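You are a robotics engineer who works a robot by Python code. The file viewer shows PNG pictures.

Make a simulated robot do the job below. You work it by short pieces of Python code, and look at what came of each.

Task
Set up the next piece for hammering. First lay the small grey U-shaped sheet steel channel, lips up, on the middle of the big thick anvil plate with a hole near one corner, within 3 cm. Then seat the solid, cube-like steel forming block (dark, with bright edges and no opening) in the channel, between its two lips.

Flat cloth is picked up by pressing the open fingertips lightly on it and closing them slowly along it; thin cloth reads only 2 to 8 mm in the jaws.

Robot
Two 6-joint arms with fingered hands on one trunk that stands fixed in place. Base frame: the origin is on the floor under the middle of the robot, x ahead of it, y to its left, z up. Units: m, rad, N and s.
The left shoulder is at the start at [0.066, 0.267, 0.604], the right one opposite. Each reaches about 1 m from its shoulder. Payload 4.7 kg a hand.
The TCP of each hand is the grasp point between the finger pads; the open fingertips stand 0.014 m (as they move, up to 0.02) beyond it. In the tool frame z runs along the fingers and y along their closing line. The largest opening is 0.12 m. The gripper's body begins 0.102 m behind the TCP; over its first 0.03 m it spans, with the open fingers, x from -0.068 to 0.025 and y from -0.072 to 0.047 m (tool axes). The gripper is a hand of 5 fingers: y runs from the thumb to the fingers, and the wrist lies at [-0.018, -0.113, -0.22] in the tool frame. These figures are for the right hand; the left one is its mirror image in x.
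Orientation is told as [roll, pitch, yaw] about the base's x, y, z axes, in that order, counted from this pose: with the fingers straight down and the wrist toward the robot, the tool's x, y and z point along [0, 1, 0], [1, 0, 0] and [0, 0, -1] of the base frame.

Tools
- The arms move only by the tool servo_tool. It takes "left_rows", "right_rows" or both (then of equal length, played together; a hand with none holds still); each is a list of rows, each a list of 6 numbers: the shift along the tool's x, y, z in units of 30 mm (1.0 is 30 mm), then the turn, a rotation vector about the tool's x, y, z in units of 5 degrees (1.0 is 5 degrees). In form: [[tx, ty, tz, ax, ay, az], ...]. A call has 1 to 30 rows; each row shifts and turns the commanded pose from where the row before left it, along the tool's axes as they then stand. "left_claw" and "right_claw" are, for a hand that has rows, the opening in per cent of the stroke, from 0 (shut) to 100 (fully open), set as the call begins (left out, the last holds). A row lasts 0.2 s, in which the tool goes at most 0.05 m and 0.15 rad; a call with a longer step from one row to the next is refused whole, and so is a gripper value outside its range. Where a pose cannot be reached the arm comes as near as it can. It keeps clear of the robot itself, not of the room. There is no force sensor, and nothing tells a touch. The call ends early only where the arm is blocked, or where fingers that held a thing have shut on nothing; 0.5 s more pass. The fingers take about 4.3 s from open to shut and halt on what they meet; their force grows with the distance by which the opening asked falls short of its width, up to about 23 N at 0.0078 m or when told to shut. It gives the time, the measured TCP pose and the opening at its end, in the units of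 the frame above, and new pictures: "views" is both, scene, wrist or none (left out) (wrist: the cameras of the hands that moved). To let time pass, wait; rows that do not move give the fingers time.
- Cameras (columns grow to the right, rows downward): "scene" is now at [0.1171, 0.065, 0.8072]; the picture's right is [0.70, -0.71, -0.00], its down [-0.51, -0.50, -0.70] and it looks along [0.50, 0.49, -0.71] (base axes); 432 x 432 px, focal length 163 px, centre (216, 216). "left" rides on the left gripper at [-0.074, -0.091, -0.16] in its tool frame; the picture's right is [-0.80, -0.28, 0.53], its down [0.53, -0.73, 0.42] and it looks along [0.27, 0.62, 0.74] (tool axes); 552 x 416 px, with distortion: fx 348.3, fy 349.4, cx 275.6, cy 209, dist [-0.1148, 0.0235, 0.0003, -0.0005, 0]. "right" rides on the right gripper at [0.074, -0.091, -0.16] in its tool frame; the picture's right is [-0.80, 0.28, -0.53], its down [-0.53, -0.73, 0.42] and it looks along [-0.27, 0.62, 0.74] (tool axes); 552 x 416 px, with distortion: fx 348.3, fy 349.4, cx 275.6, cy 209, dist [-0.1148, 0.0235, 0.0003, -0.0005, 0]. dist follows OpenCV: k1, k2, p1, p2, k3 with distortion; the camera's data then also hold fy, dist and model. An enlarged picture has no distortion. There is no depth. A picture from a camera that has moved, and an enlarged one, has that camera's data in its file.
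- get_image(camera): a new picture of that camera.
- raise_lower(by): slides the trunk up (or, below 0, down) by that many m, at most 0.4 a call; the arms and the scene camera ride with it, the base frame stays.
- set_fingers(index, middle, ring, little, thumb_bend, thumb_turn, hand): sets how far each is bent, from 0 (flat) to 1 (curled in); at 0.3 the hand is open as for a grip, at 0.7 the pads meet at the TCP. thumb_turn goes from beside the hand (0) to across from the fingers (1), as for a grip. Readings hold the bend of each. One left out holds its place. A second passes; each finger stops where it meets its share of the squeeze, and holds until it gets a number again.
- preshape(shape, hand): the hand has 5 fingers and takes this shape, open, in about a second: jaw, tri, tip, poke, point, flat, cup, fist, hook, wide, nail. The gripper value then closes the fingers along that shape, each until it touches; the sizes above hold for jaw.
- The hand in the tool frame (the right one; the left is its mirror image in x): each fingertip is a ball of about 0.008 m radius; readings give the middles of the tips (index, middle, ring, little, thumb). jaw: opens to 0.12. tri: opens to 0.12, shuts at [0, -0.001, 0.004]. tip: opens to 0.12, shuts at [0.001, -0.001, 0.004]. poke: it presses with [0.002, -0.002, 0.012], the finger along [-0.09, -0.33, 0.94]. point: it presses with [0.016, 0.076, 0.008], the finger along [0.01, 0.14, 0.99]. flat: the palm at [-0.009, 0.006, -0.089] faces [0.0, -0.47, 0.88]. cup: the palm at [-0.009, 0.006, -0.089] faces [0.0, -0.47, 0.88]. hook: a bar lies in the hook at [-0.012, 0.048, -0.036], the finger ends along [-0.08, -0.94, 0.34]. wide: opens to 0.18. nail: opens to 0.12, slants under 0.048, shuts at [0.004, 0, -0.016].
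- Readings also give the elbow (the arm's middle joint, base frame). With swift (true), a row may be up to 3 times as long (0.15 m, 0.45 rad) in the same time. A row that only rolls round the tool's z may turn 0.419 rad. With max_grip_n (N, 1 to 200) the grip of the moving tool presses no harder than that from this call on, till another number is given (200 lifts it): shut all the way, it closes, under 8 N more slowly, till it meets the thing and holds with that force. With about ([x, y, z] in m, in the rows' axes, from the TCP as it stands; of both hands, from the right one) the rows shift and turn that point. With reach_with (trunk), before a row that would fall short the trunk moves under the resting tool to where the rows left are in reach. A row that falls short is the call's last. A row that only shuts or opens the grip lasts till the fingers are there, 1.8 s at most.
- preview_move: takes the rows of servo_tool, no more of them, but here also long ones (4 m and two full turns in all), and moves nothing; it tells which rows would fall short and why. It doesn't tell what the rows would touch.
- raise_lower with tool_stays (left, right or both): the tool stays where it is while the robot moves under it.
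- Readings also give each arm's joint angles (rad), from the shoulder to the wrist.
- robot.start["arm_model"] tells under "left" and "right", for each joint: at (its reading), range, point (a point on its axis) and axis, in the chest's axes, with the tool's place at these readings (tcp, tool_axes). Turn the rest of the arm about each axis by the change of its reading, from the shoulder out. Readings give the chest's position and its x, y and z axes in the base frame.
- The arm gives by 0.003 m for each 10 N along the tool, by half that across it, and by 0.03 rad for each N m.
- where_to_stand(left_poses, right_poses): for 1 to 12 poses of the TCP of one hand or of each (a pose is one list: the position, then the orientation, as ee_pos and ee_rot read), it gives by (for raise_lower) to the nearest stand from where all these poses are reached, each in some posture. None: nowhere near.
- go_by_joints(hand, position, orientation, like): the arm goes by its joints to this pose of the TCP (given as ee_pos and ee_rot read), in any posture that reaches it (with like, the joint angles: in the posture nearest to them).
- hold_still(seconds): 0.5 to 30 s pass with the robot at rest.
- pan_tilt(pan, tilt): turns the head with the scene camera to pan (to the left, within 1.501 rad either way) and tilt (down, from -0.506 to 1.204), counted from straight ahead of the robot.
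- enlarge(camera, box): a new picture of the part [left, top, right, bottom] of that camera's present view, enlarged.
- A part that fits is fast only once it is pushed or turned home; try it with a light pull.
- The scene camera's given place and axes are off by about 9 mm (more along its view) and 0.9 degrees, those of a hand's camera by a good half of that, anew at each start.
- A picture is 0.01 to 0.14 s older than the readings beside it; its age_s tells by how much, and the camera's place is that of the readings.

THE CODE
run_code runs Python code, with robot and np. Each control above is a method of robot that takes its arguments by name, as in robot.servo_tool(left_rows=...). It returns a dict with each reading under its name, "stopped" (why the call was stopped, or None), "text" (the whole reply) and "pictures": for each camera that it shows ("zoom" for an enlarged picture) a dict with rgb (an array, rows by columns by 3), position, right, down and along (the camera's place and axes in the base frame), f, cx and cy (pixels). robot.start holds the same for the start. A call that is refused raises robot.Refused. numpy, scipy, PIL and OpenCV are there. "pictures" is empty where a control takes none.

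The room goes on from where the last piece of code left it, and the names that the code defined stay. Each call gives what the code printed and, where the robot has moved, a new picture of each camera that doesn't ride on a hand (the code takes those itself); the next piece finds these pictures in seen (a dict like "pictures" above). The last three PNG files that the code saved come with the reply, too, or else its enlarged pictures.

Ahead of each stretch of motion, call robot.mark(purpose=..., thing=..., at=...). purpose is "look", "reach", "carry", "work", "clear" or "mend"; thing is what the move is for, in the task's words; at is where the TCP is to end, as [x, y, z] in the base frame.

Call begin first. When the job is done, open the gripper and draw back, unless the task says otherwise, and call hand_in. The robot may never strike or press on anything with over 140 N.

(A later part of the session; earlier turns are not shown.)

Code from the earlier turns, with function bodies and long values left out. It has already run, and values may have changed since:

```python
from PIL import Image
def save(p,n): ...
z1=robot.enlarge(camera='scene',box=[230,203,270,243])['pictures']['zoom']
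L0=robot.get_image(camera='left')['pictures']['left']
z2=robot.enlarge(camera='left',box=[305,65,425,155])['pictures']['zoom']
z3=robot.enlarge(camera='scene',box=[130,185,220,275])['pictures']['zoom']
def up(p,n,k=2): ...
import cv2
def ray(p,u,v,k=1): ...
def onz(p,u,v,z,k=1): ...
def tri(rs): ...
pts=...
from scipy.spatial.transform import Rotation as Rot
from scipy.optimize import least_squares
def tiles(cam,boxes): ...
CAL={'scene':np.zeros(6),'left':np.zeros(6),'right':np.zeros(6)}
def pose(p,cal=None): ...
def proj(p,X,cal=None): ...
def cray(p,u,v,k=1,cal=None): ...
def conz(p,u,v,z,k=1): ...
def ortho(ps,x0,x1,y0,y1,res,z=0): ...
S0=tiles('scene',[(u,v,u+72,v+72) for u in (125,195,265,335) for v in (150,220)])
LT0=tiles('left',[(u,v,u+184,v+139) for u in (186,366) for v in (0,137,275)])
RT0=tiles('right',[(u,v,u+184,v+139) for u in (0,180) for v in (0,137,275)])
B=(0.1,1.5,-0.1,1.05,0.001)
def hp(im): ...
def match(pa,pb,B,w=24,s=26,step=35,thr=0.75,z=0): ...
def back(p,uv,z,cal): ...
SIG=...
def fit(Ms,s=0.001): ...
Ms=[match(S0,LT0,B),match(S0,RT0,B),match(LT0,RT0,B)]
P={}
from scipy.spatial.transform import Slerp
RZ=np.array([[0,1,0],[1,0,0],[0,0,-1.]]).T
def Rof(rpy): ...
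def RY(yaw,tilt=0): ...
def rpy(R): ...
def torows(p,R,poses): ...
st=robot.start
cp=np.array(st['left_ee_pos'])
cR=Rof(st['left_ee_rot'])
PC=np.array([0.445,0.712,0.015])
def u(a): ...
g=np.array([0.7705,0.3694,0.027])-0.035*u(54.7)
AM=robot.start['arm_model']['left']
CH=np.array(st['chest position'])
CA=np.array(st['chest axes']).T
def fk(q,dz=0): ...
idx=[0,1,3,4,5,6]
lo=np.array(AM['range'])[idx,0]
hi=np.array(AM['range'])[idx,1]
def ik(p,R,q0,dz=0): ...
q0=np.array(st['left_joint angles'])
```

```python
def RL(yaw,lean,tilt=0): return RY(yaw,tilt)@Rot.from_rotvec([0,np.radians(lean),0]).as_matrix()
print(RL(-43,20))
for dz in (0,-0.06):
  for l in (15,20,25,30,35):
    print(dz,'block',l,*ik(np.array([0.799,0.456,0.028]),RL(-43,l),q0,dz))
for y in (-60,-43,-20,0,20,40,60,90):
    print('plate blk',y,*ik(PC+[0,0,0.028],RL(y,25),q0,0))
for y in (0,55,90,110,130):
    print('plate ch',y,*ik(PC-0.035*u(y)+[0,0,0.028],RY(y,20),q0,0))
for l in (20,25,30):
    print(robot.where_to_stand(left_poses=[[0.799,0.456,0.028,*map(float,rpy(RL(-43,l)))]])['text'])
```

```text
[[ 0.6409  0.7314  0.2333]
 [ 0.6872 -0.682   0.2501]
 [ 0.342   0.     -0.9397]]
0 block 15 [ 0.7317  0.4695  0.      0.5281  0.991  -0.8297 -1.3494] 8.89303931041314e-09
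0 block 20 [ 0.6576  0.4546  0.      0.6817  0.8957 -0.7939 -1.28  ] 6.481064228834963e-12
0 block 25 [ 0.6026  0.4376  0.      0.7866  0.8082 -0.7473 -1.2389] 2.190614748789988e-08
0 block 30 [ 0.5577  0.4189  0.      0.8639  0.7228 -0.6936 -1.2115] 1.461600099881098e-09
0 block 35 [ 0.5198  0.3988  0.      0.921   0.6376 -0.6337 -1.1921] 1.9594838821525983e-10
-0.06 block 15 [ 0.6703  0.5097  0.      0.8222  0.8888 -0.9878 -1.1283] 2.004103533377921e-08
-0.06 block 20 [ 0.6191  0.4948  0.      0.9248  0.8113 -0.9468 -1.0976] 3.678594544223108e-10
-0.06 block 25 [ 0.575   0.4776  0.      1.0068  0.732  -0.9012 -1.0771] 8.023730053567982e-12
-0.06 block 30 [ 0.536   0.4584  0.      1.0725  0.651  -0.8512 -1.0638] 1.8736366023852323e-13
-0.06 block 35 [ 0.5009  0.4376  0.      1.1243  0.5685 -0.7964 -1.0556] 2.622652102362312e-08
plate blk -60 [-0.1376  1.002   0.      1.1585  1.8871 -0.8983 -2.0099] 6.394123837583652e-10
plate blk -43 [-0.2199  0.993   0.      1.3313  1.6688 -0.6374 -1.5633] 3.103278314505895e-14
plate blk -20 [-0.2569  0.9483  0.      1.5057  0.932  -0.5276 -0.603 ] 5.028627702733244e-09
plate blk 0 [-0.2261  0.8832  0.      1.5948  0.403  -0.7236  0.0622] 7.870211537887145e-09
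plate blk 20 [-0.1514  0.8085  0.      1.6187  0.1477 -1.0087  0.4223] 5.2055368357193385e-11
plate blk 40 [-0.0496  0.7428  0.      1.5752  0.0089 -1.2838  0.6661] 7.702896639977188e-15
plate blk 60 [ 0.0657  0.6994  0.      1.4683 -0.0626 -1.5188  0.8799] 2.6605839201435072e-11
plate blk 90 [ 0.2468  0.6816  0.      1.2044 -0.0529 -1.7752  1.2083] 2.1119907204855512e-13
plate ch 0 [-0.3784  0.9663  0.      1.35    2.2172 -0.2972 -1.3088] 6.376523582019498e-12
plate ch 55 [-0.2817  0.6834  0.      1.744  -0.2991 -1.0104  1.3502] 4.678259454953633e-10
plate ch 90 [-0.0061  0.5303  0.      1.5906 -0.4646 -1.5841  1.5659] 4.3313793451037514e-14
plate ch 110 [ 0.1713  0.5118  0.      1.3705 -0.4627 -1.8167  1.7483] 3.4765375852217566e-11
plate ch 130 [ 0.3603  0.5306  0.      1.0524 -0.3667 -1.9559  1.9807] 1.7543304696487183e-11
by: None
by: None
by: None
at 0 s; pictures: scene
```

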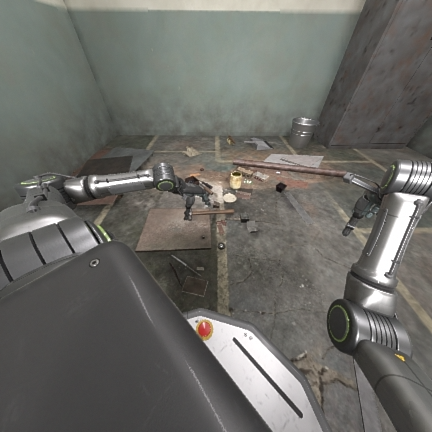

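```python
BK=np.array([0.799,0.456,0.026])
for l in (15,20,25):
    y1,y2=100,10
    pl=PC-0.035*u(y1)+[0,0,0.027]
    poses=[(g+[0,0,0.07],RY(54.7,20)),(g,RY(54.7,20)),(g+[0,0,0.1],RY(54.7,20)),(pl+[0,0,0.1],RY(y1,20)),(pl,RY(y1,20)),(pl+[0,0,0.1],RY(y1,20)),(BK+[0,0,0.1],RL(-43,l)),(BK,RL(-43,l)),(BK+[0,0,0.1],RL(-43,l)),(PC+[0,0,0.12],RL(y2,l)),(PC+[0,0,0.028],RL(y2,l))]
    print(l,robot.preview_move(left_rows=torows(cp,cR,poses))['text'])
print(robot.where_to_stand(left_poses=[[*map(float,g),*map(float,rpy(RY(54.7,20)))]])['text'])
print(robot.where_to_stand(left_poses=[[*map(float,g+[0,0,.1]),*map(float,rpy(RY(54.7,20)))]])['text'])
print(robot.where_to_stand(left_poses=[[*map(float,BK+[0,0,.1]),*map(float,rpy(RL(-43,20)))]])['text'])
```

```text
15 every row is in reach
left fingertips at the last pose, as now bent (base frame): [[0.512, 0.718, 0.039], [0.509, 0.738, 0.044], [0.506, 0.756, 0.054], [0.502, 0.767, 0.08], [0.376, 0.701, 0.042]]
20 every row is in reach
left fingertips at the last pose, as now bent (base frame): [[0.512, 0.719, 0.039], [0.509, 0.738, 0.045], [0.507, 0.755, 0.056], [0.503, 0.763, 0.083], [0.376, 0.701, 0.042]]
25 every row is in reach
left fingertips at the last pose, as now bent (base frame): [[0.512, 0.719, 0.039], [0.509, 0.738, 0.046], [0.507, 0.753, 0.059], [0.504, 0.76, 0.087], [0.376, 0.702, 0.042]]
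by: 0.0
by: 0.0
by: 0.0
at 0 s; pictures: scene
```

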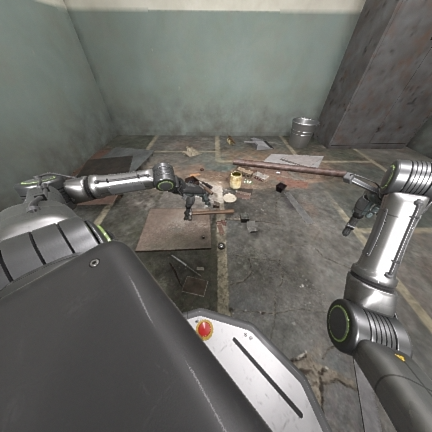

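```python
def path(p,R,wps,v=0.035,w=0.11,nmin=3):
    # smooth path through way points (Bezier control points), eased at both ends
    ctrl=[np.array(p)]+[np.array(x,float) for x in wps[0]];Q=wps[1]
    from math import comb
    ts=np.linspace(0,1,400);n=len(ctrl)-1
    C=sum(comb(n,i)*((1-ts)**(n-i)*ts**i)[:,None]*ctrl[i] for i in range(n+1))
    s=np.r_[0,np.cumsum(np.linalg.norm(np.diff(C,axis=0),axis=1))];L=s[-1]
    ang=np.linalg.norm(Rot.from_matrix(R.T@Q).as_rotvec())
    N=max(nmin,int(np.ceil(max(L/v,ang/w)*1.25)))
    t=(np.arange(N)+0.5)/N;sp=np.minimum(1,np.minimum(t,1-t)/0.2);f=np.cumsum(sp)/sp.sum()
    sl=Slerp([0,1],Rot.from_matrix([R,Q]))
    return [(np.array([np.interp(x*L,s,C[:,k]) for k in range(3)]),sl(min(1,x)).as_matrix()) for x in f]
def show(r):
    print('stopped',r['stopped'],'t',r['t'],'pos',r['left_ee_pos'],'rot',np.degrees(r['left_ee_rot']),'gap',r['left_finger_gap']);print(' tips',r['left_fingertips'],'bend',r['left_bend'],'q',r['left_joint angles'],'chest',r['chest position'])
def run(poses,**kw):
    global cp,cR,last
    r=robot.servo_tool(left_rows=torows(cp,cR,poses),**kw);cp,cR=poses[-1];cp=np.array(cp);last=r;show(r);print(' cmd',cp,np.degrees(rpy(cR)));return r
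Rg=RY(54.7,20)
pre=g-0.06*Rg[:,2]
robot.mark(purpose='reach',thing='U-shaped sheet steel channel',at=[float(x) for x in g])
r=robot.preshape(shape='tri',hand='left');show(r)
ps=path(cp,cR,([pre-0.09*Rg[:,2],pre],Rg));print(len(ps))
r=run(ps,left_claw=28,views='wrist');L1=r['pictures']['left'];L1['cam']='left';up(L1,'L1.png')
```

```text
stopped None t 0.9 pos [0.4746, 0.5273, 0.261] rot [-0.2292  0.1146  0.0573] gap 0.1185
 tips [[-0.0107, 0.0681, 0.0039], [0.0104, 0.0689, 0.005], [0.0297, -0.0089, -0.0608], [0.0435, -0.0102, -0.0663], [0.0006, -0.0701, 0.002]] bend [0.31, 0.3, 0.92, 0.92, 0.31, 0.97] q [-0.166, 1.306, 0.0, 2.164, 0.909, -1.03, 0.618] chest [0.0031, -0.0001, 0.6037]
15
stopped None t 3.7 pos [0.6884, 0.3445, 0.1528] rot [  1.7189 -15.6417  41.3676] gap 0.0335
 tips [[-0.0095, 0.0256, 0.0052], [0.01, 0.0252, 0.0039], [0.0301, -0.0075, -0.0665], [0.0434, -0.0098, -0.0728], [0.0004, -0.0257, 0.0037]] bend [0.58, 0.59, 0.95, 0.96, 0.59, 1.0] q [0.353, 0.044, 0.0, 1.721, -0.6, -1.396, 0.723] chest [0.0026, -0.0001, 0.6028]
 cmd [0.7384 0.3241 0.0834] [  0.  -20.   54.7]
at 4 s; pictures: scene, L1.png
```

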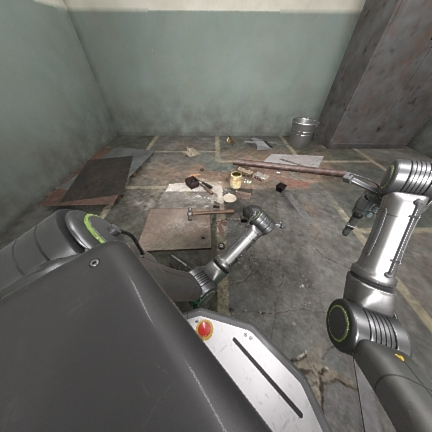

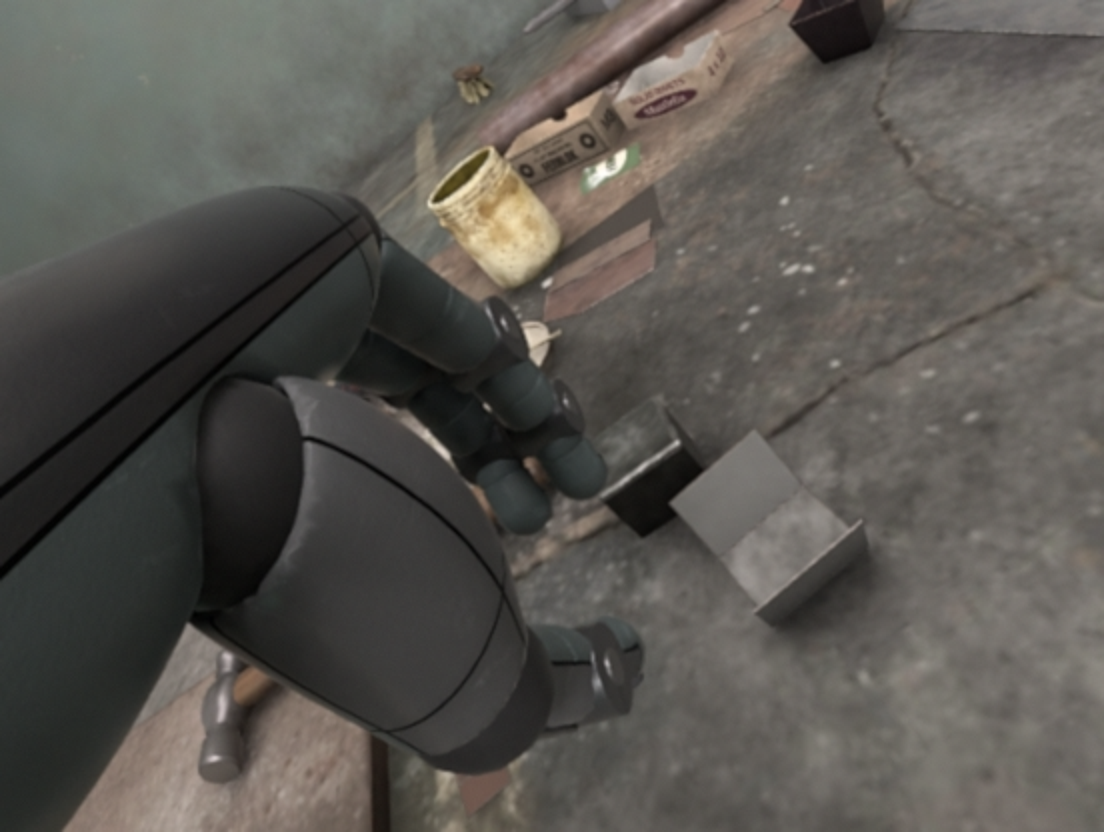

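```python
print(r['text'])
for i,(p_,R_) in enumerate(ps): print(i+1,p_,np.degrees(rpy(R_)),ik(p_,R_,r['left_joint angles'])[0])
LT1=tiles('left',[(u_,v_,u_+184,v_+139) for u_ in (200,366) for v_ in (0,137,275)])
zz=robot.enlarge(camera='scene',box=[110,170,310,370])['pictures']['zoom'];up(zz,'zz.png')
```

```text
t: 3.7
left_ee_pos: [0.6884, 0.3445, 0.1528]
left_ee_rot: [0.03, -0.273, 0.722]
left_finger_gap: 0.0335
left_shape: tri
left_bend: [0.58, 0.59, 0.95, 0.96, 0.59, 1.0]
left_fingertips: [[-0.0095, 0.0256, 0.0052], [0.01, 0.0252, 0.0039], [0.0301, -0.0075, -0.0665], [0.0434, -0.0098, -0.0728], [0.0004, -0.0257, 0.0037]]
left_joint angles: [0.353, 0.044, 0.0, 1.721, -0.6, -1.396, 0.723]
left_elbow: [0.2521, 0.2752, 0.2117]
left hand out of reach, approached as far as the arm can: row 11 (row 11: the arm would meet the robot's body; short by 0.01 m and 0.017 rad)
right_ee_pos: [0.7249, 0.0106, 0.3857]
right_ee_rot: [-0.003, 0.002, -0.001]
right_finger_gap: 0.1199
right_shape: jaw
right_bend: [0.3, 0.3, 0.3, 0.3, 0.3, 0.97]
right_fingertips: [[0.0073, 0.0681, 0.0036], [-0.0128, 0.0673, 0.0039], [-0.0331, 0.0685, 0.0007], [-0.0503, 0.0669, -0.0222], [0.0004, -0.0689, 0.0027]]
right_joint angles: [0.962, -0.265, 0.0, 1.576, -0.319, -1.857, 0.253]
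right_elbow: [0.4044, -0.0987, 0.3733]
left joints allow a turn about the tool's z of: [2.967, 0.0]
trunk travel left (down, up): [-0.08, 0.86]
chest position: [0.0026, -0.0001, 0.6028]
chest axes: [[1.0, 0.0001, -0.0044], [-0.0001, 1.0, -0.0005], [0.0044, 0.0005, 1.0]]
head pan, tilt: [0.778, 0.789]
1 [0.4785 0.5237 0.2592] [-0.0948 -0.1426  0.8087] [-0.145   1.2672  0.      2.1545  0.891  -1.0642  0.6114]
2 [0.4901 0.513  0.2548] [ 0.2881 -0.9244  3.0594] [-0.0904  1.1771  0.      2.1677  0.8158 -1.1656  0.6296]
3 [0.5094 0.4952 0.2472] [ 0.8573 -2.2588  6.8009] [-0.0121  1.0304  0.      2.1808  0.6878 -1.3142  0.6416]
4 [0.5326 0.4741 0.2376] [ 1.4244 -3.9048 11.2793] [ 0.0646  0.8596  0.      2.1812  0.524  -1.4552  0.6302]
5 [0.5559 0.4532 0.2275] [ 1.862  -5.5899 15.752 ] [ 0.1261  0.6962  0.      2.1638  0.3476 -1.5496  0.5994]
6 [0.5792 0.4326 0.2168] [ 2.1672 -7.304  20.2266] [ 0.1758  0.5433  0.      2.1281  0.1638 -1.5947  0.5635]
7 [0.6024 0.4125 0.2054] [ 2.3375 -9.0365 24.7113] [ 0.2171  0.4043  0.      2.074  -0.0186 -1.5945  0.539 ]
8 [0.6256 0.3928 0.1931] [  2.3702 -10.7768  29.2146] [ 0.2534  0.282   0.      2.0016 -0.1916 -1.5595  0.5406]
9 [0.6488 0.3739 0.1795] [  2.2631 -12.5143  33.7451] [ 0.2883  0.1787  0.      1.9107 -0.3516 -1.5038  0.5772]
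10 [0.6718 0.3561 0.1643] [  2.014  -14.238   38.3116] [ 0.3248  0.0955  0.      1.801  -0.4984 -1.441   0.652 ]
11 [0.6944 0.34   0.1468] [  1.621  -15.9368  42.9228] [ 0.3654  0.0329  0.      1.671  -0.6325 -1.3815  0.7647]
12 [0.7158 0.3271 0.1256] [  1.0825 -17.5994  47.5871] [ 0.411  -0.0091  0.      1.5186 -0.7528 -1.3309  0.9123]
13 [0.7309 0.3217 0.1036] [  0.5219 -18.9489  51.5202] [ 0.4503 -0.0271  0.      1.3758 -0.8391 -1.2955  1.0581]
14 [0.7371 0.3228 0.0885] [  0.1366 -19.7398  53.9021] [ 0.4705 -0.0297  0.      1.2896 -0.8828 -1.277   1.1504]
15 [0.7384 0.3241 0.0834] [  0.  -20.   54.7] [ 0.4759 -0.0293  0.      1.2625 -0.8957 -1.2716  1.1807]
at 4 s; pictures: zz.png
```

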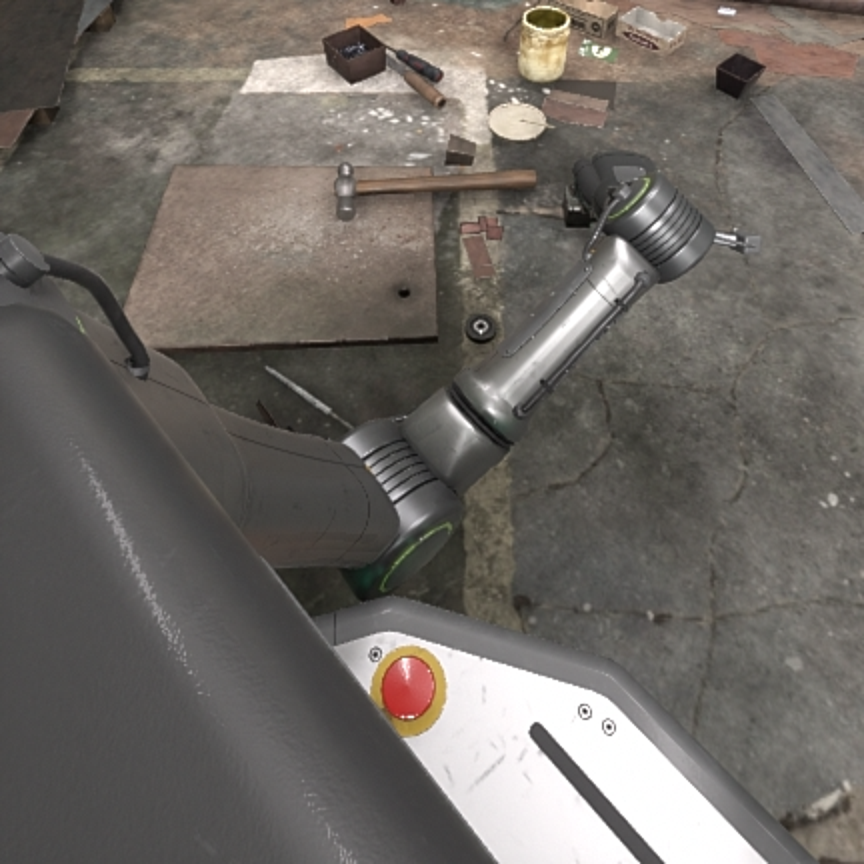

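```python
cp=np.array(r['left_ee_pos']);cR=Rof(r['left_ee_rot'])
print(robot.preview_move(left_rows=[[0]*6])['text']);print(cp+np.array(r['left_fingertips'])@cR.T)
Ms+= [match(LT0,LT1,B),match(S0,LT1,B),match(RT0,LT1,B)]
fit(Ms,0.003);fit(Ms,0.001)
for n,(a,b) in pts.items():
    x,e=tri([cray(z2,*a,2),cray(z1,*b,2)]);P[n]=x; print(n,x,np.round(e,4))
def pv(poses,p=None,R=None):
    return robot.preview_move(left_rows=torows(cp if p is None else p,cR if R is None else R,poses))['text'].split('\n')[0]
for l in (0,-5,-10,-15):
    Rg=RL(54.7,l,20);pre=g-0.04*RY(54.7,20)[:,2]
    ps=path(cp,cR,([pre+[0,0,0.04],pre],Rg))+path(pre,Rg,([g],Rg))
    print(l,pv(ps),[fk(ik(*x,r['left_joint angles'])[0])[2][3] for x in ps[::2]])
```

```text
every row is in reach
left fingertips at the last pose, as now bent (base frame): [[0.712, 0.354, 0.156], [0.698, 0.368, 0.157], [0.648, 0.348, 0.216], [0.637, 0.355, 0.222], [0.668, 0.328, 0.143]]
[[0.7142 0.3548 0.1544]
 [0.7007 0.3688 0.1561]
 [0.6508 0.3488 0.2157]
 [0.6391 0.356  0.2215]
 [0.6702 0.3292 0.1423]]
[(240, np.float64(0.00043)), (245, np.float64(0.00026)), (51, np.float64(0.00043)), (134, np.float64(0.00044)), (151, np.float64(0.00028)), (40, np.float64(0.00038))] {'scene': array([ 0.0022,  0.0038,  0.0234,  0.0075,  0.0077, -0.0034]), 'left': array([-0.0059,  0.0043,  0.0063,  0.0003,  0.002 , -0.0052]), 'right': array([ 0.0031,  0.0045, -0.013 ,  0.0033, -0.0037,  0.0146])}
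[(240, np.float64(0.00025)), (245, np.float64(0.0002)), (51, np.float64(0.00029)), (134, np.float64(0.00024)), (151, np.float64(0.00019)), (40, np.float64(0.00022))] {'scene': array([ 0.0002,  0.0032,  0.026 ,  0.0073,  0.0095, -0.0005]), 'left': array([-0.0068,  0.0054,  0.0073,  0.0021,  0.004 , -0.0031]), 'right': array([ 0.0016,  0.0058, -0.0127,  0.0018, -0.004 ,  0.0178])}
A [0.8156 0.3912 0.0331] [0.0001 0.0001]
B [0.7713 0.424  0.0322] [0. 0.]
C [ 0.8058  0.3756 -0.0007] [0.0002 0.0002]
D [ 0.7605  0.4083 -0.0008] [0.0001 0.0001]
E [ 0.777   0.3363 -0.0011] [0.0001 0.0001]
F [ 0.7321  0.368  -0.0013] [0.0002 0.0002]
G [0.7687 0.3251 0.0356] [0.0001 0.0001]
H [0.7232 0.3576 0.0357] [0.0002 0.0002]
b1 [0.7955 0.492  0.0422] [0.0004 0.0004]
b2 [0.8339 0.4556 0.0411] [0.0001 0.0001]
b3 [0.8014 0.4248 0.0412] [0.0005 0.0005]
b4 [0.7632 0.4611 0.0421] [0.0003 0.0003]
b4b [0.7648 0.4608 0.0003] [0.0002 0.0002]
b1b [ 0.7965  0.4924 -0.0003] [0.0001 0.0001]
0 left hand would fall short: row 1, 2, 3, 4, 5 (row 1: the arm would meet the robot's body; short by 0.015 m and 0.035 rad; another posture of the arm reaches the last pose; with reach_with the robot looks for a place from which the rows are in reach) [array([0.2612, 0.266 , 0.2179]), array([0.2921, 0.244 , 0.2343]), array([0.3014, 0.2417, 0.2398]), array([0.3097, 0.2468, 0.2446])]
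-5 left hand would fall short: row 1, 2, 3, 4, 5 (row 1: the arm would meet the robot's body; short by 0.015 m and 0.035 rad; another posture of the arm reaches the last pose; with reach_with the robot looks for a place from which the rows are in reach) [array([0.2586, 0.2679, 0.2167]), array([0.2799, 0.2497, 0.2274]), array([0.2852, 0.2484, 0.2303]), array([0.2928, 0.2537, 0.2343])]
-10 left hand would fall short: row 1, 2, 3, 4, 5 (row 1: the arm would meet the robot's body; short by 0.015 m and 0.035 rad; another posture of the arm reaches the last pose; with reach_with the robot looks for a place from which the rows are in reach) [array([0.256 , 0.2699, 0.2156]), array([0.268 , 0.2559, 0.2212]), array([0.2699, 0.2555, 0.2222]), array([0.2771, 0.2609, 0.2257])]
-15 left hand would fall short: row 1, 2, 3, 4, 5 (row 1: the arm would meet the robot's body; short by 0.015 m and 0.052 rad; another posture of the arm reaches the last pose; with reach_with the robot looks for a place from which the rows are in reach) [array([0.2534, 0.2719, 0.2144]), array([0.2564, 0.2624, 0.2157]), array([0.2555, 0.263 , 0.2153]), array([0.2625, 0.2684, 0.2185])]
at 4 s; pictures: scene
```

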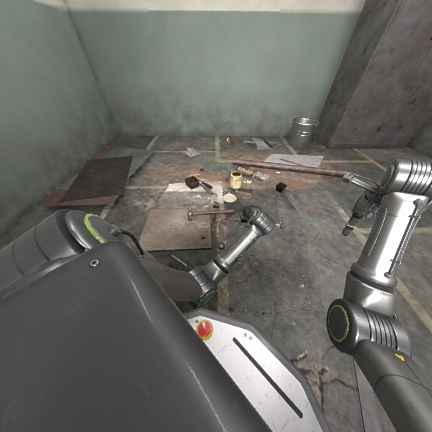

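```python
def overlay(p,name,tipsW=None,lines=(),k=2,cals=None):
    im=cv2.resize(np.asarray(p['rgb']).astype(np.uint8),None,fx=k,fy=k,interpolation=cv2.INTER_CUBIC)
    im=(255*(im/255.)**0.7).astype(np.uint8)
    f=lambda X,c: tuple(int(round(v)) for v in ((proj(p,X,c)+0.5)*k-0.5))
    for c,col in zip(cals or [CAL],[(255,0,0),(0,255,0)]):
        if tipsW is not None:
            for X in tipsW:
                o,_=pose(p,c);d=(X-o)/np.linalg.norm(X-o);a=np.cross(d,[0,0,1]);a/=np.linalg.norm(a);b=np.cross(d,a)
                for t in np.linspace(0,2*np.pi,36): cv2.circle(im,f(X+0.008*(a*np.cos(t)+b*np.sin(t)),c),1,col,-1)
        for a,b in lines: cv2.line(im,f(a,c),f(b,c),col,1,cv2.LINE_AA)
    Image.fromarray(im).save(name)
def tipsW(r): return np.array(r['left_ee_pos'])+np.array(r['left_fingertips'])[[0,1,4]]@Rof(r['left_ee_rot']).T
ZC={k:np.zeros(6) for k in CAL}
zt=tiles('left',[(200,200,440,380)])[0]
overlay(zt,'zt.png',tipsW(r),[(P[a],P[b]) for a,b in ('AB','AC','BD','CD','DF','FH','GH','GE')],cals=[CAL,ZC])
for l in (0,5,10):
  for t in (20,15):
    for d in ((0,0),(0,0.02),(0,0.04),(0,0.07),(-0.015,0.04),(0.01,0.05)):
        X=g+d[0]*u(54.7)+[0,0,d[1]];R_=RL(54.7,l,t)
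        print(l,t,d,fk(ik(X,R_,r['left_joint angles'])[0])[2][3],pv([(cp+[0.04,0.02,0],cR),(X,R_)])[:110])
```

```text
0 20 (0, 0) [0.3097 0.2468 0.2446] every row is in reach
0 20 (0, 0.02) [0.3072 0.2474 0.243 ] every row is in reach
0 20 (0, 0.04) [0.3062 0.248  0.2424] every row is in reach
0 20 (0, 0.07) [0.307  0.2489 0.2428] every row is in reach
0 20 (-0.015, 0.04) [0.2978 0.2382 0.2379] every row is in reach
0 20 (0.01, 0.05) [0.3117 0.2547 0.2455] every row is in reach
0 15 (0, 0) [0.3167 0.2564 0.2487] every row is in reach
0 15 (0, 0.02) [0.315  0.2574 0.2476] every row is in reach
0 15 (0, 0.04) [0.3147 0.2583 0.2474] every row is in reach
0 15 (0, 0.07) [0.3164 0.2599 0.2485] every row is in reach
0 15 (-0.015, 0.04) [0.3064 0.2487 0.2425] every row is in reach
0 15 (0.01, 0.05) [0.3204 0.2651 0.251 ] every row is in reach
5 20 (0, 0) [0.328 0.24  0.257] every row is in reach
5 20 (0, 0.02) [0.3246 0.2407 0.2547] every row is in reach
5 20 (0, 0.04) [0.3228 0.2414 0.2534] every row is in reach
5 20 (0, 0.07) [0.3227 0.2423 0.2533] every row is in reach
5 20 (-0.015, 0.04) [0.3144 0.232  0.2486] every row is in reach
5 20 (0.01, 0.05) [0.3281 0.2478 0.2566] every row is in reach
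5 15 (0, 0) [0.3344 0.2492 0.2611] every row is in reach
5 15 (0, 0.02) [0.3319 0.2503 0.2593] every row is in reach
5 15 (0, 0.04) [0.3309 0.2513 0.2585] every row is in reach
5 15 (0, 0.07) [0.3318 0.2527 0.2591] every row is in reach
5 15 (-0.015, 0.04) [0.3227 0.2421 0.2533] every row is in reach
5 15 (0.01, 0.05) [0.3364 0.2578 0.2622] every row is in reach
10 20 (0, 0) [0.3481 0.2331 0.2724] every row is in reach
10 20 (0, 0.02) [0.3433 0.2342 0.2686] every row is in reach
10 20 (0, 0.04) [0.3405 0.235  0.2665] every row is in reach
10 20 (0, 0.07) [0.3392 0.2359 0.2654] every row is in reach
10 20 (-0.015, 0.04) [0.332  0.2262 0.2611] every row is in reach
10 20 (0.01, 0.05) [0.3454 0.2411 0.2697] every row is in reach
10 15 (0, 0) [0.3538 0.242  0.2762] every row is in reach
10 15 (0, 0.02) [0.35   0.2433 0.2731] every row is in reach
10 15 (0, 0.04) [0.348  0.2443 0.2715] every row is in reach
10 15 (0, 0.07) [0.3477 0.2458 0.2712] every row is in reach
10 15 (-0.015, 0.04) [0.3396 0.2357 0.2657] every row is in reach
10 15 (0.01, 0.05) [0.3532 0.2505 0.2753] every row is in reach
at 4 s; pictures: scene, zt.png
```

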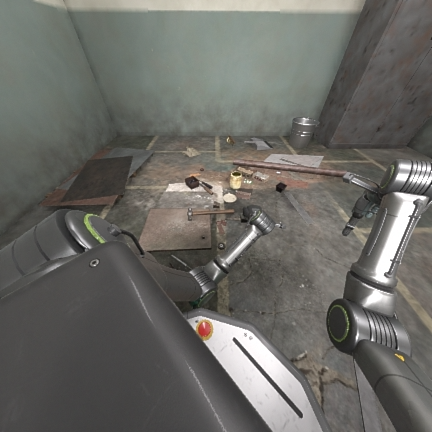

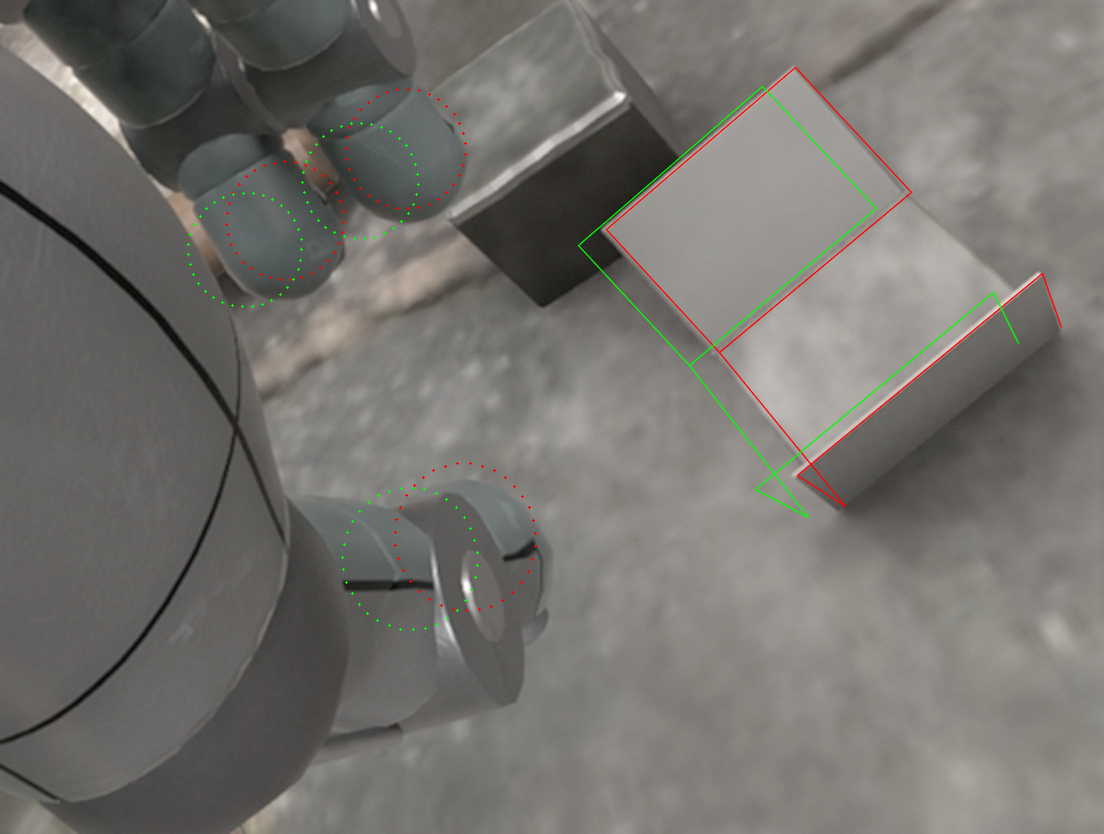

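```python
import re,ast
from math import comb
def path(p,R,wps,v=0.035,w=0.11,nmin=3,rf=lambda x:x):
    ctrl=[np.array(p)]+[np.array(x,float) for x in wps[0]];Q=wps[1]
    ts=np.linspace(0,1,400);n=len(ctrl)-1
    C=sum(comb(n,i)*((1-ts)**(n-i)*ts**i)[:,None]*ctrl[i] for i in range(n+1))
    s=np.r_[0,np.cumsum(np.linalg.norm(np.diff(C,axis=0),axis=1))];L=s[-1]
    ang=np.linalg.norm(Rot.from_matrix(R.T@Q).as_rotvec())
    fr=np.clip([rf(x) for x in s/L],0,1)
    c=np.r_[0,np.cumsum(np.maximum(np.diff(s)/v,np.abs(np.diff(fr))*ang/w))]
    N=max(nmin,int(np.ceil(c[-1]*1.25)))
    t=(np.arange(N)+0.5)/N;sp=np.minimum(1,np.minimum(t,1-t)/0.2);f=np.cumsum(sp)/sp.sum()
    sl=Slerp([0,1],Rot.from_matrix([R,Q]))
    return [(np.array([np.interp(x*c[-1],c,C[:,k]) for k in range(3)]),sl(min(1,np.interp(x*c[-1],c,fr))).as_matrix()) for x in f]
cp=cp+[-0.0024,-0.0009,0.0008]
Rg=RY(54.5,20.3)
top=(P['G']+P['H'])/2+[0,0,0.0005]
g=top+0.011*Rg[:,2];pre=g-0.035*Rg[:,2]
ok=None
for e in (1.5,2,3):
    ps=path(cp,cR,([cp+[0.045,0.01,-0.02],pre+[0,0,0.035],pre],Rg),v=0.025,w=0.08,rf=lambda x:x**e)
    t=pv(ps+path(pre,Rg,([g],Rg)));print(e,len(ps),t)
    if t.startswith('every'): ok=ps;break
if ok:
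    robot.mark(purpose='reach',thing='U-shaped sheet steel channel',at=[float(x) for x in g])
    r=run(ok)
    zt=tiles('left',[(230,220,470,400)])[0]
    overlay(zt,'zt.png',tipsW(r),[(P[a],P[b]) for a,b in ('AB','AC','BD','CD','DF','FH','GH','GE')])
```

```text
1.5 6 every row is in reach
stopped None t 5.9 pos [0.7395, 0.3369, 0.0586] rot [  0.2292 -20.2827  54.3164] gap 0.0335
 tips [[-0.0095, 0.0256, 0.0052], [0.01, 0.0252, 0.0039], [0.0301, -0.0075, -0.0665], [0.0434, -0.0098, -0.0728], [0.0004, -0.0257, 0.0037]] bend [0.58, 0.59, 0.95, 0.96, 0.59, 1.0] q [0.473, -0.01, 0.0, 1.197, -0.899, -1.22, 1.23] chest [0.0027, -0.0002, 0.6028]
 cmd [0.7412 0.3346 0.0587] [ -0.  -20.3  54.5]
at 6 s; pictures: scene, zt.png
```

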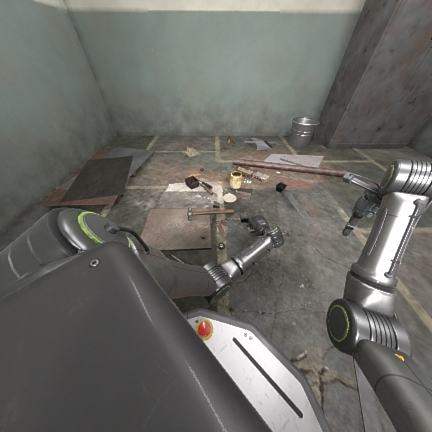

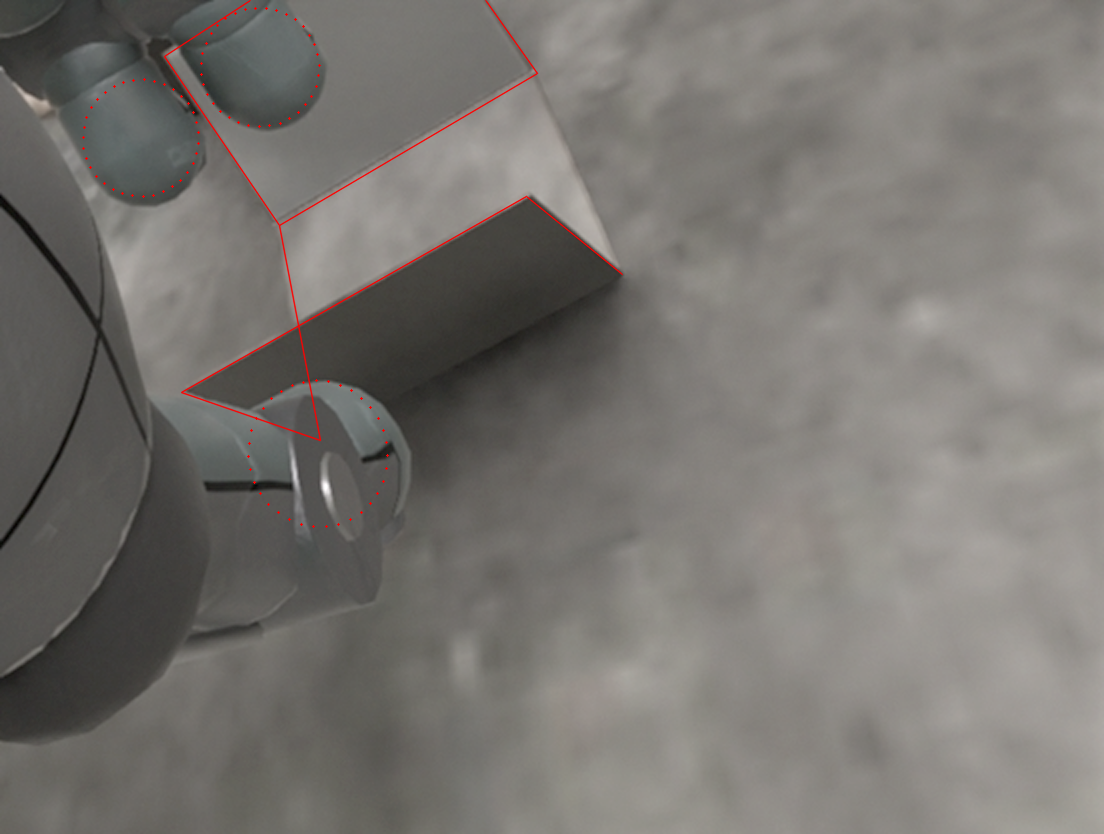

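```python
cp=np.array(r['left_ee_pos'])
ps=path(cp,cR,([g],Rg),v=0.012);t=pv(ps);print(t)
assert t.startswith('every')
r=run(ps)
r=run([(cp,cR)],left_claw=0,max_grip_n=15)
edges=('AB','AC','BD','CD','DF','FH','GH','GE','CE','EF')
zt=tiles('left',[(190,170,450,366)])[0]
overlay(zt,'zt.png',tipsW(r),[(P[a],P[b]) for a,b in edges]);print(r['text'])
```

```text
every row is in reach
stopped None t 7.2 pos [0.7498, 0.3429, 0.0261] rot [  0.2292 -20.2827  54.3164] gap 0.0335
 tips [[-0.0095, 0.0256, 0.0052], [0.01, 0.0252, 0.0039], [0.0301, -0.0075, -0.0665], [0.0434, -0.0098, -0.0728], [0.0004, -0.0257, 0.0037]] bend [0.58, 0.59, 0.95, 0.96, 0.59, 1.0] q [0.504, 0.005, 0.0, 1.047, -0.922, -1.147, 1.335] chest [0.0028, -0.0001, 0.6028]
 cmd [0.7482 0.3445 0.0258] [  0.  -20.3  54.5]
stopped None t 9.5 pos [0.7494, 0.3429, 0.0259] rot [  0.2292 -20.2827  54.3164] gap 0.0002
 tips [[-0.0114, 0.0046, 0.005], [0.0117, 0.0064, 0.0036], [0.0293, -0.0081, -0.0717], [0.0431, -0.0089, -0.0788], [-0.0011, -0.0072, 0.0032]] bend [0.7, 0.71, 0.99, 1.0, 0.71, 1.0] q [0.504, 0.005, 0.0, 1.049, -0.922, -1.147, 1.333] chest [0.0028, -0.0002, 0.6028]
 cmd [0.7482 0.3445 0.0258] [  0.  -20.3  54.5]
t: 9.5
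left_ee_pos: [0.7494, 0.3429, 0.0259]
left_ee_rot: [0.004, -0.354, 0.948]
left_finger_gap: 0.0002
left_shape: tri
left_bend: [0.7, 0.71, 0.99, 1.0, 0.71, 1.0]
left_fingertips: [[-0.0114, 0.0046, 0.005], [0.0117, 0.0064, 0.0036], [0.0293, -0.0081, -0.0717], [0.0431, -0.0089, -0.0788], [-0.0011, -0.0072, 0.0032]]
left_joint angles: [0.504, 0.005, 0.0, 1.049, -0.922, -1.147, 1.333]
left_elbow: [0.3084, 0.2449, 0.2427]
right_ee_pos: [0.725, 0.0104, 0.3857]
right_ee_rot: [-0.003, 0.002, -0.002]
right_finger_gap: 0.1199
right_shape: jaw
right_bend: [0.3, 0.3, 0.3, 0.3, 0.3, 0.97]
right_fingertips: [[0.0073, 0.0681, 0.0036], [-0.0128, 0.0673, 0.0039], [-0.0331, 0.0685, 0.0007], [-0.0503, 0.0669, -0.0222], [0.0004, -0.0689, 0.0027]]
right_joint angles: [0.962, -0.265, 0.0, 1.576, -0.319, -1.859, 0.253]
right_elbow: [0.4057, -0.0995, 0.3716]
left joints allow a turn about the tool's z of: [2.793, -0.698]
trunk travel left (down, up): [-0.08, 0.86]
chest position: [0.0028, -0.0002, 0.6028]
chest axes: [[1.0, 0.0, -0.0047], [0.0, 1.0, -0.0004], [0.0047, 0.0004, 1.0]]
head pan, tilt: [0.778, 0.789]
at 9 s; pictures: scene, zt.png
```

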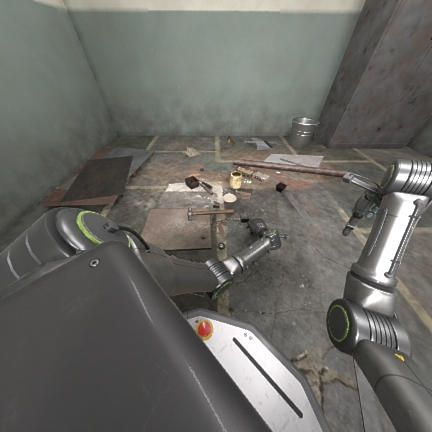

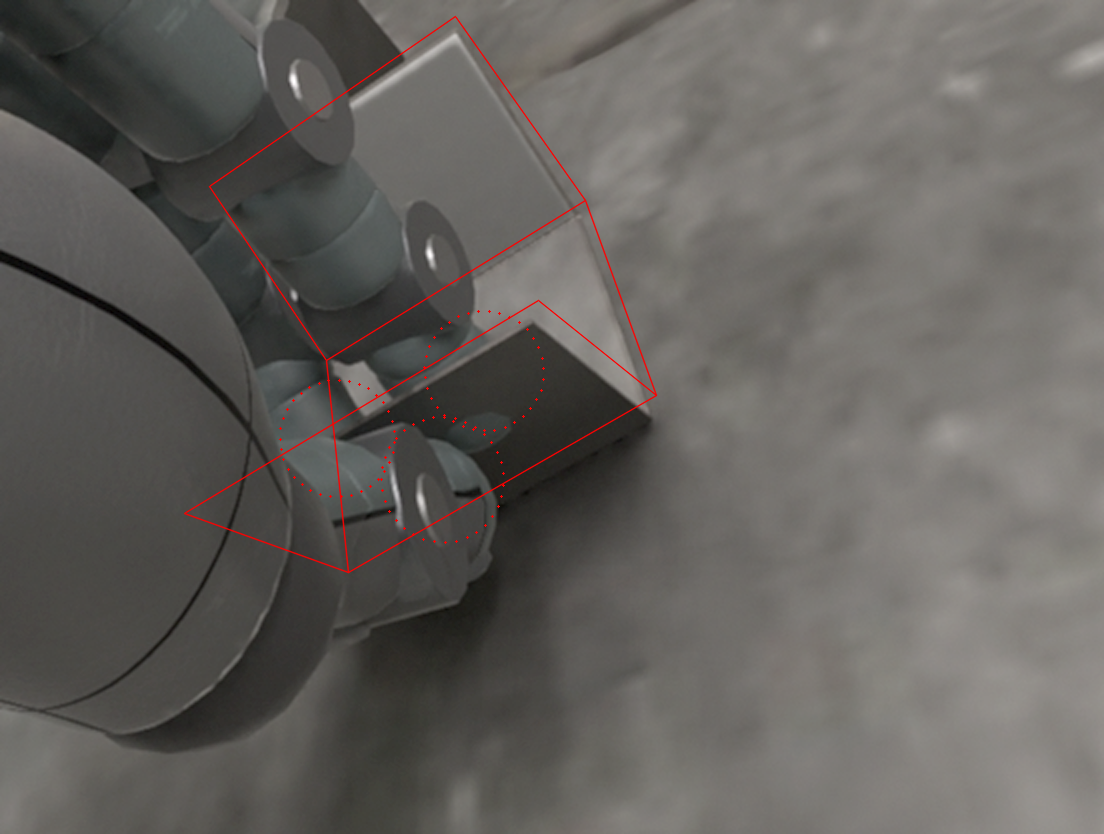

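```python
rg=r;Tp=np.array(r['left_ee_pos']);TR=Rof(r['left_ee_rot'])
CHt={k:TR.T@(P[k]-0.003*u(54.5)-Tp) for k in 'ABCDEFGH'}
cp=Tp.copy()
y1=100
Rp=RY(y1,20.3)
cen=np.mean([CHt[k] for k in 'CDEF'],0)
pl=PC-Rp@cen;pl[2]=0.015+Tp[2];print(pl)
lift=cp+[0,0,0.06]
ps=path(cp,cR,([lift],Rg),v=0.015)
ps2=path(lift,Rg,([lift+[-0.01,0.1,0.07],pl+[0.03,-0.03,0.14],pl+[0,0,0.03]],Rp))
t=pv(ps+ps2);print(len(ps2),t)
for p_,R_ in ps2: print(p_,fk(ik(p_,R_,r['left_joint angles'])[0])[2][3])
assert pv(ps).startswith('every')
robot.mark(purpose='carry',thing='U-shaped sheet steel channel',at=[float(x) for x in pl])
r=run(ps)
def chW(r): return {k:np.array(r['left_ee_pos'])+Rof(r['left_ee_rot'])@v for k,v in CHt.items()}
zt=tiles('left',[(190,170,450,366)])[0];W=chW(r)
overlay(zt,'zt.png',tipsW(r),[(W[a],W[b]) for a,b in edges])
```

```text
[0.4516 0.6806 0.0409]
18 every row is in reach
[0.7489 0.3468 0.0886] [0.305  0.252  0.2415]
[0.7461 0.3585 0.096 ] [0.3056 0.2591 0.2417]
[0.7384 0.3781 0.1066] [0.3039 0.2711 0.2407]
[0.7232 0.4049 0.1185] [0.2981 0.2882 0.2379]
[0.7044 0.4316 0.1279] [0.2896 0.3061 0.2347]
[0.6837 0.4575 0.1351] [0.2795 0.3246 0.2317]
[0.6615 0.4827 0.1404] [0.2681 0.3437 0.2293]
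[0.6384 0.5074 0.1439] [0.2554 0.3634 0.2279]
[0.6146 0.5315 0.1457] [0.2416 0.3836 0.2276]
[0.5902 0.5552 0.1457] [0.2267 0.4041 0.2284]
[0.5655 0.5785 0.1437] [0.2107 0.4244 0.2305]
[0.5407 0.6013 0.1394] [0.1939 0.444  0.2337]
[0.516  0.6234 0.1321] [0.1766 0.4619 0.2378]
[0.492  0.6446 0.1208] [0.1598 0.477  0.242 ]
[0.4706 0.6633 0.104 ] [0.1457 0.4868 0.2448]
[0.4582 0.6744 0.0873] [0.1394 0.489  0.245 ]
[0.4529 0.6793 0.0752] [0.1382 0.4877 0.244 ]
[0.4516 0.6806 0.0709] [0.1384 0.4868 0.2435]
stopped None t 11.0 pos [0.7485, 0.3441, 0.0843] rot [  0.2292 -20.1681  54.3164] gap 0.0002
 tips [[-0.0098, 0.0049, 0.0051], [0.0117, 0.0064, 0.0036], [0.0299, -0.0051, -0.078], [0.0437, -0.0067, -0.0846], [0.0007, -0.0079, 0.0029]] bend [0.7, 0.71, 1.0, 1.0, 0.71, 1.0] q [0.496, 0.007, 0.0, 1.244, -0.862, -1.262, 1.176] chest [0.0028, -0.0001, 0.6028]
 cmd [0.7494 0.3429 0.0859] [ -0.  -20.3  54.5]
at 11 s; pictures: scene, zt.png
```

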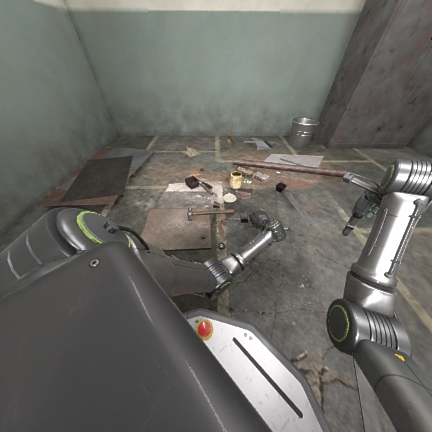

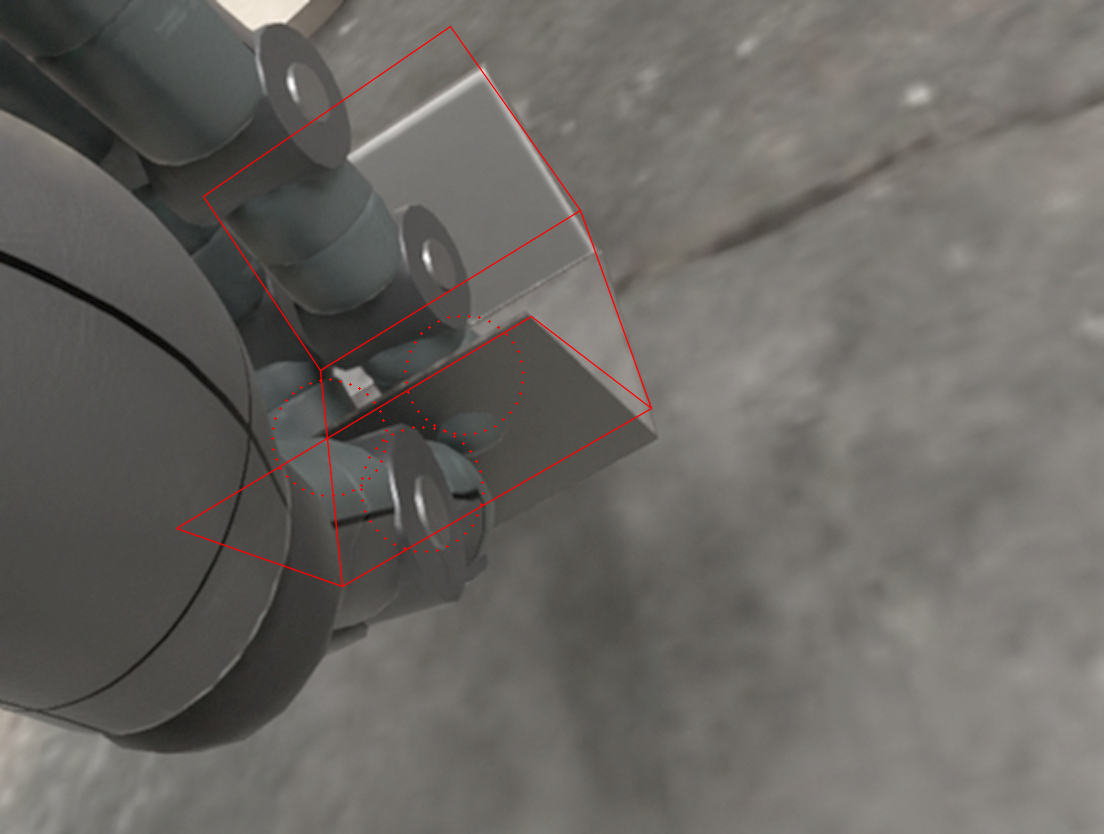

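```python
ps2=path(cp,cR,([cp+[-0.01,0.1,0.05],pl+[0.03,-0.05,0.12],pl+[0,0,0.035]],Rp))
t=pv(ps2);print(len(ps2),t);assert t.startswith('every')
r=run(ps2,views='wrist');L2=r['pictures']['left'];L2['cam']='left';up(L2,'L2.png')
zt=tiles('left',[(190,170,450,366)])[0];W=chW(r)
overlay(zt,'zt.png',tipsW(r),[(W[a],W[b]) for a,b in edges])
zs=tiles('scene',[(130,185,220,275)])[0];up(zs,'zs.png')
```

```text
17 every row is in reach
stopped None t 14.8 pos [0.4513, 0.6802, 0.0768] rot [  0.1719 -20.34   100.0384] gap 0.0002
 tips [[-0.0098, 0.0049, 0.0051], [0.0117, 0.0064, 0.0036], [0.0299, -0.0051, -0.078], [0.0437, -0.0067, -0.0846], [0.0007, -0.0079, 0.0029]] bend [0.7, 0.71, 1.0, 1.0, 0.71, 1.0] q [0.08, 0.555, 0.0, 1.585, -0.449, -1.792, 1.609] chest [0.0029, 0.0013, 0.6036]
 cmd [0.4516 0.6806 0.0759] [  0.  -20.3 100. ]
at 15 s; pictures: scene, L2.png, zt.png, zs.png
```

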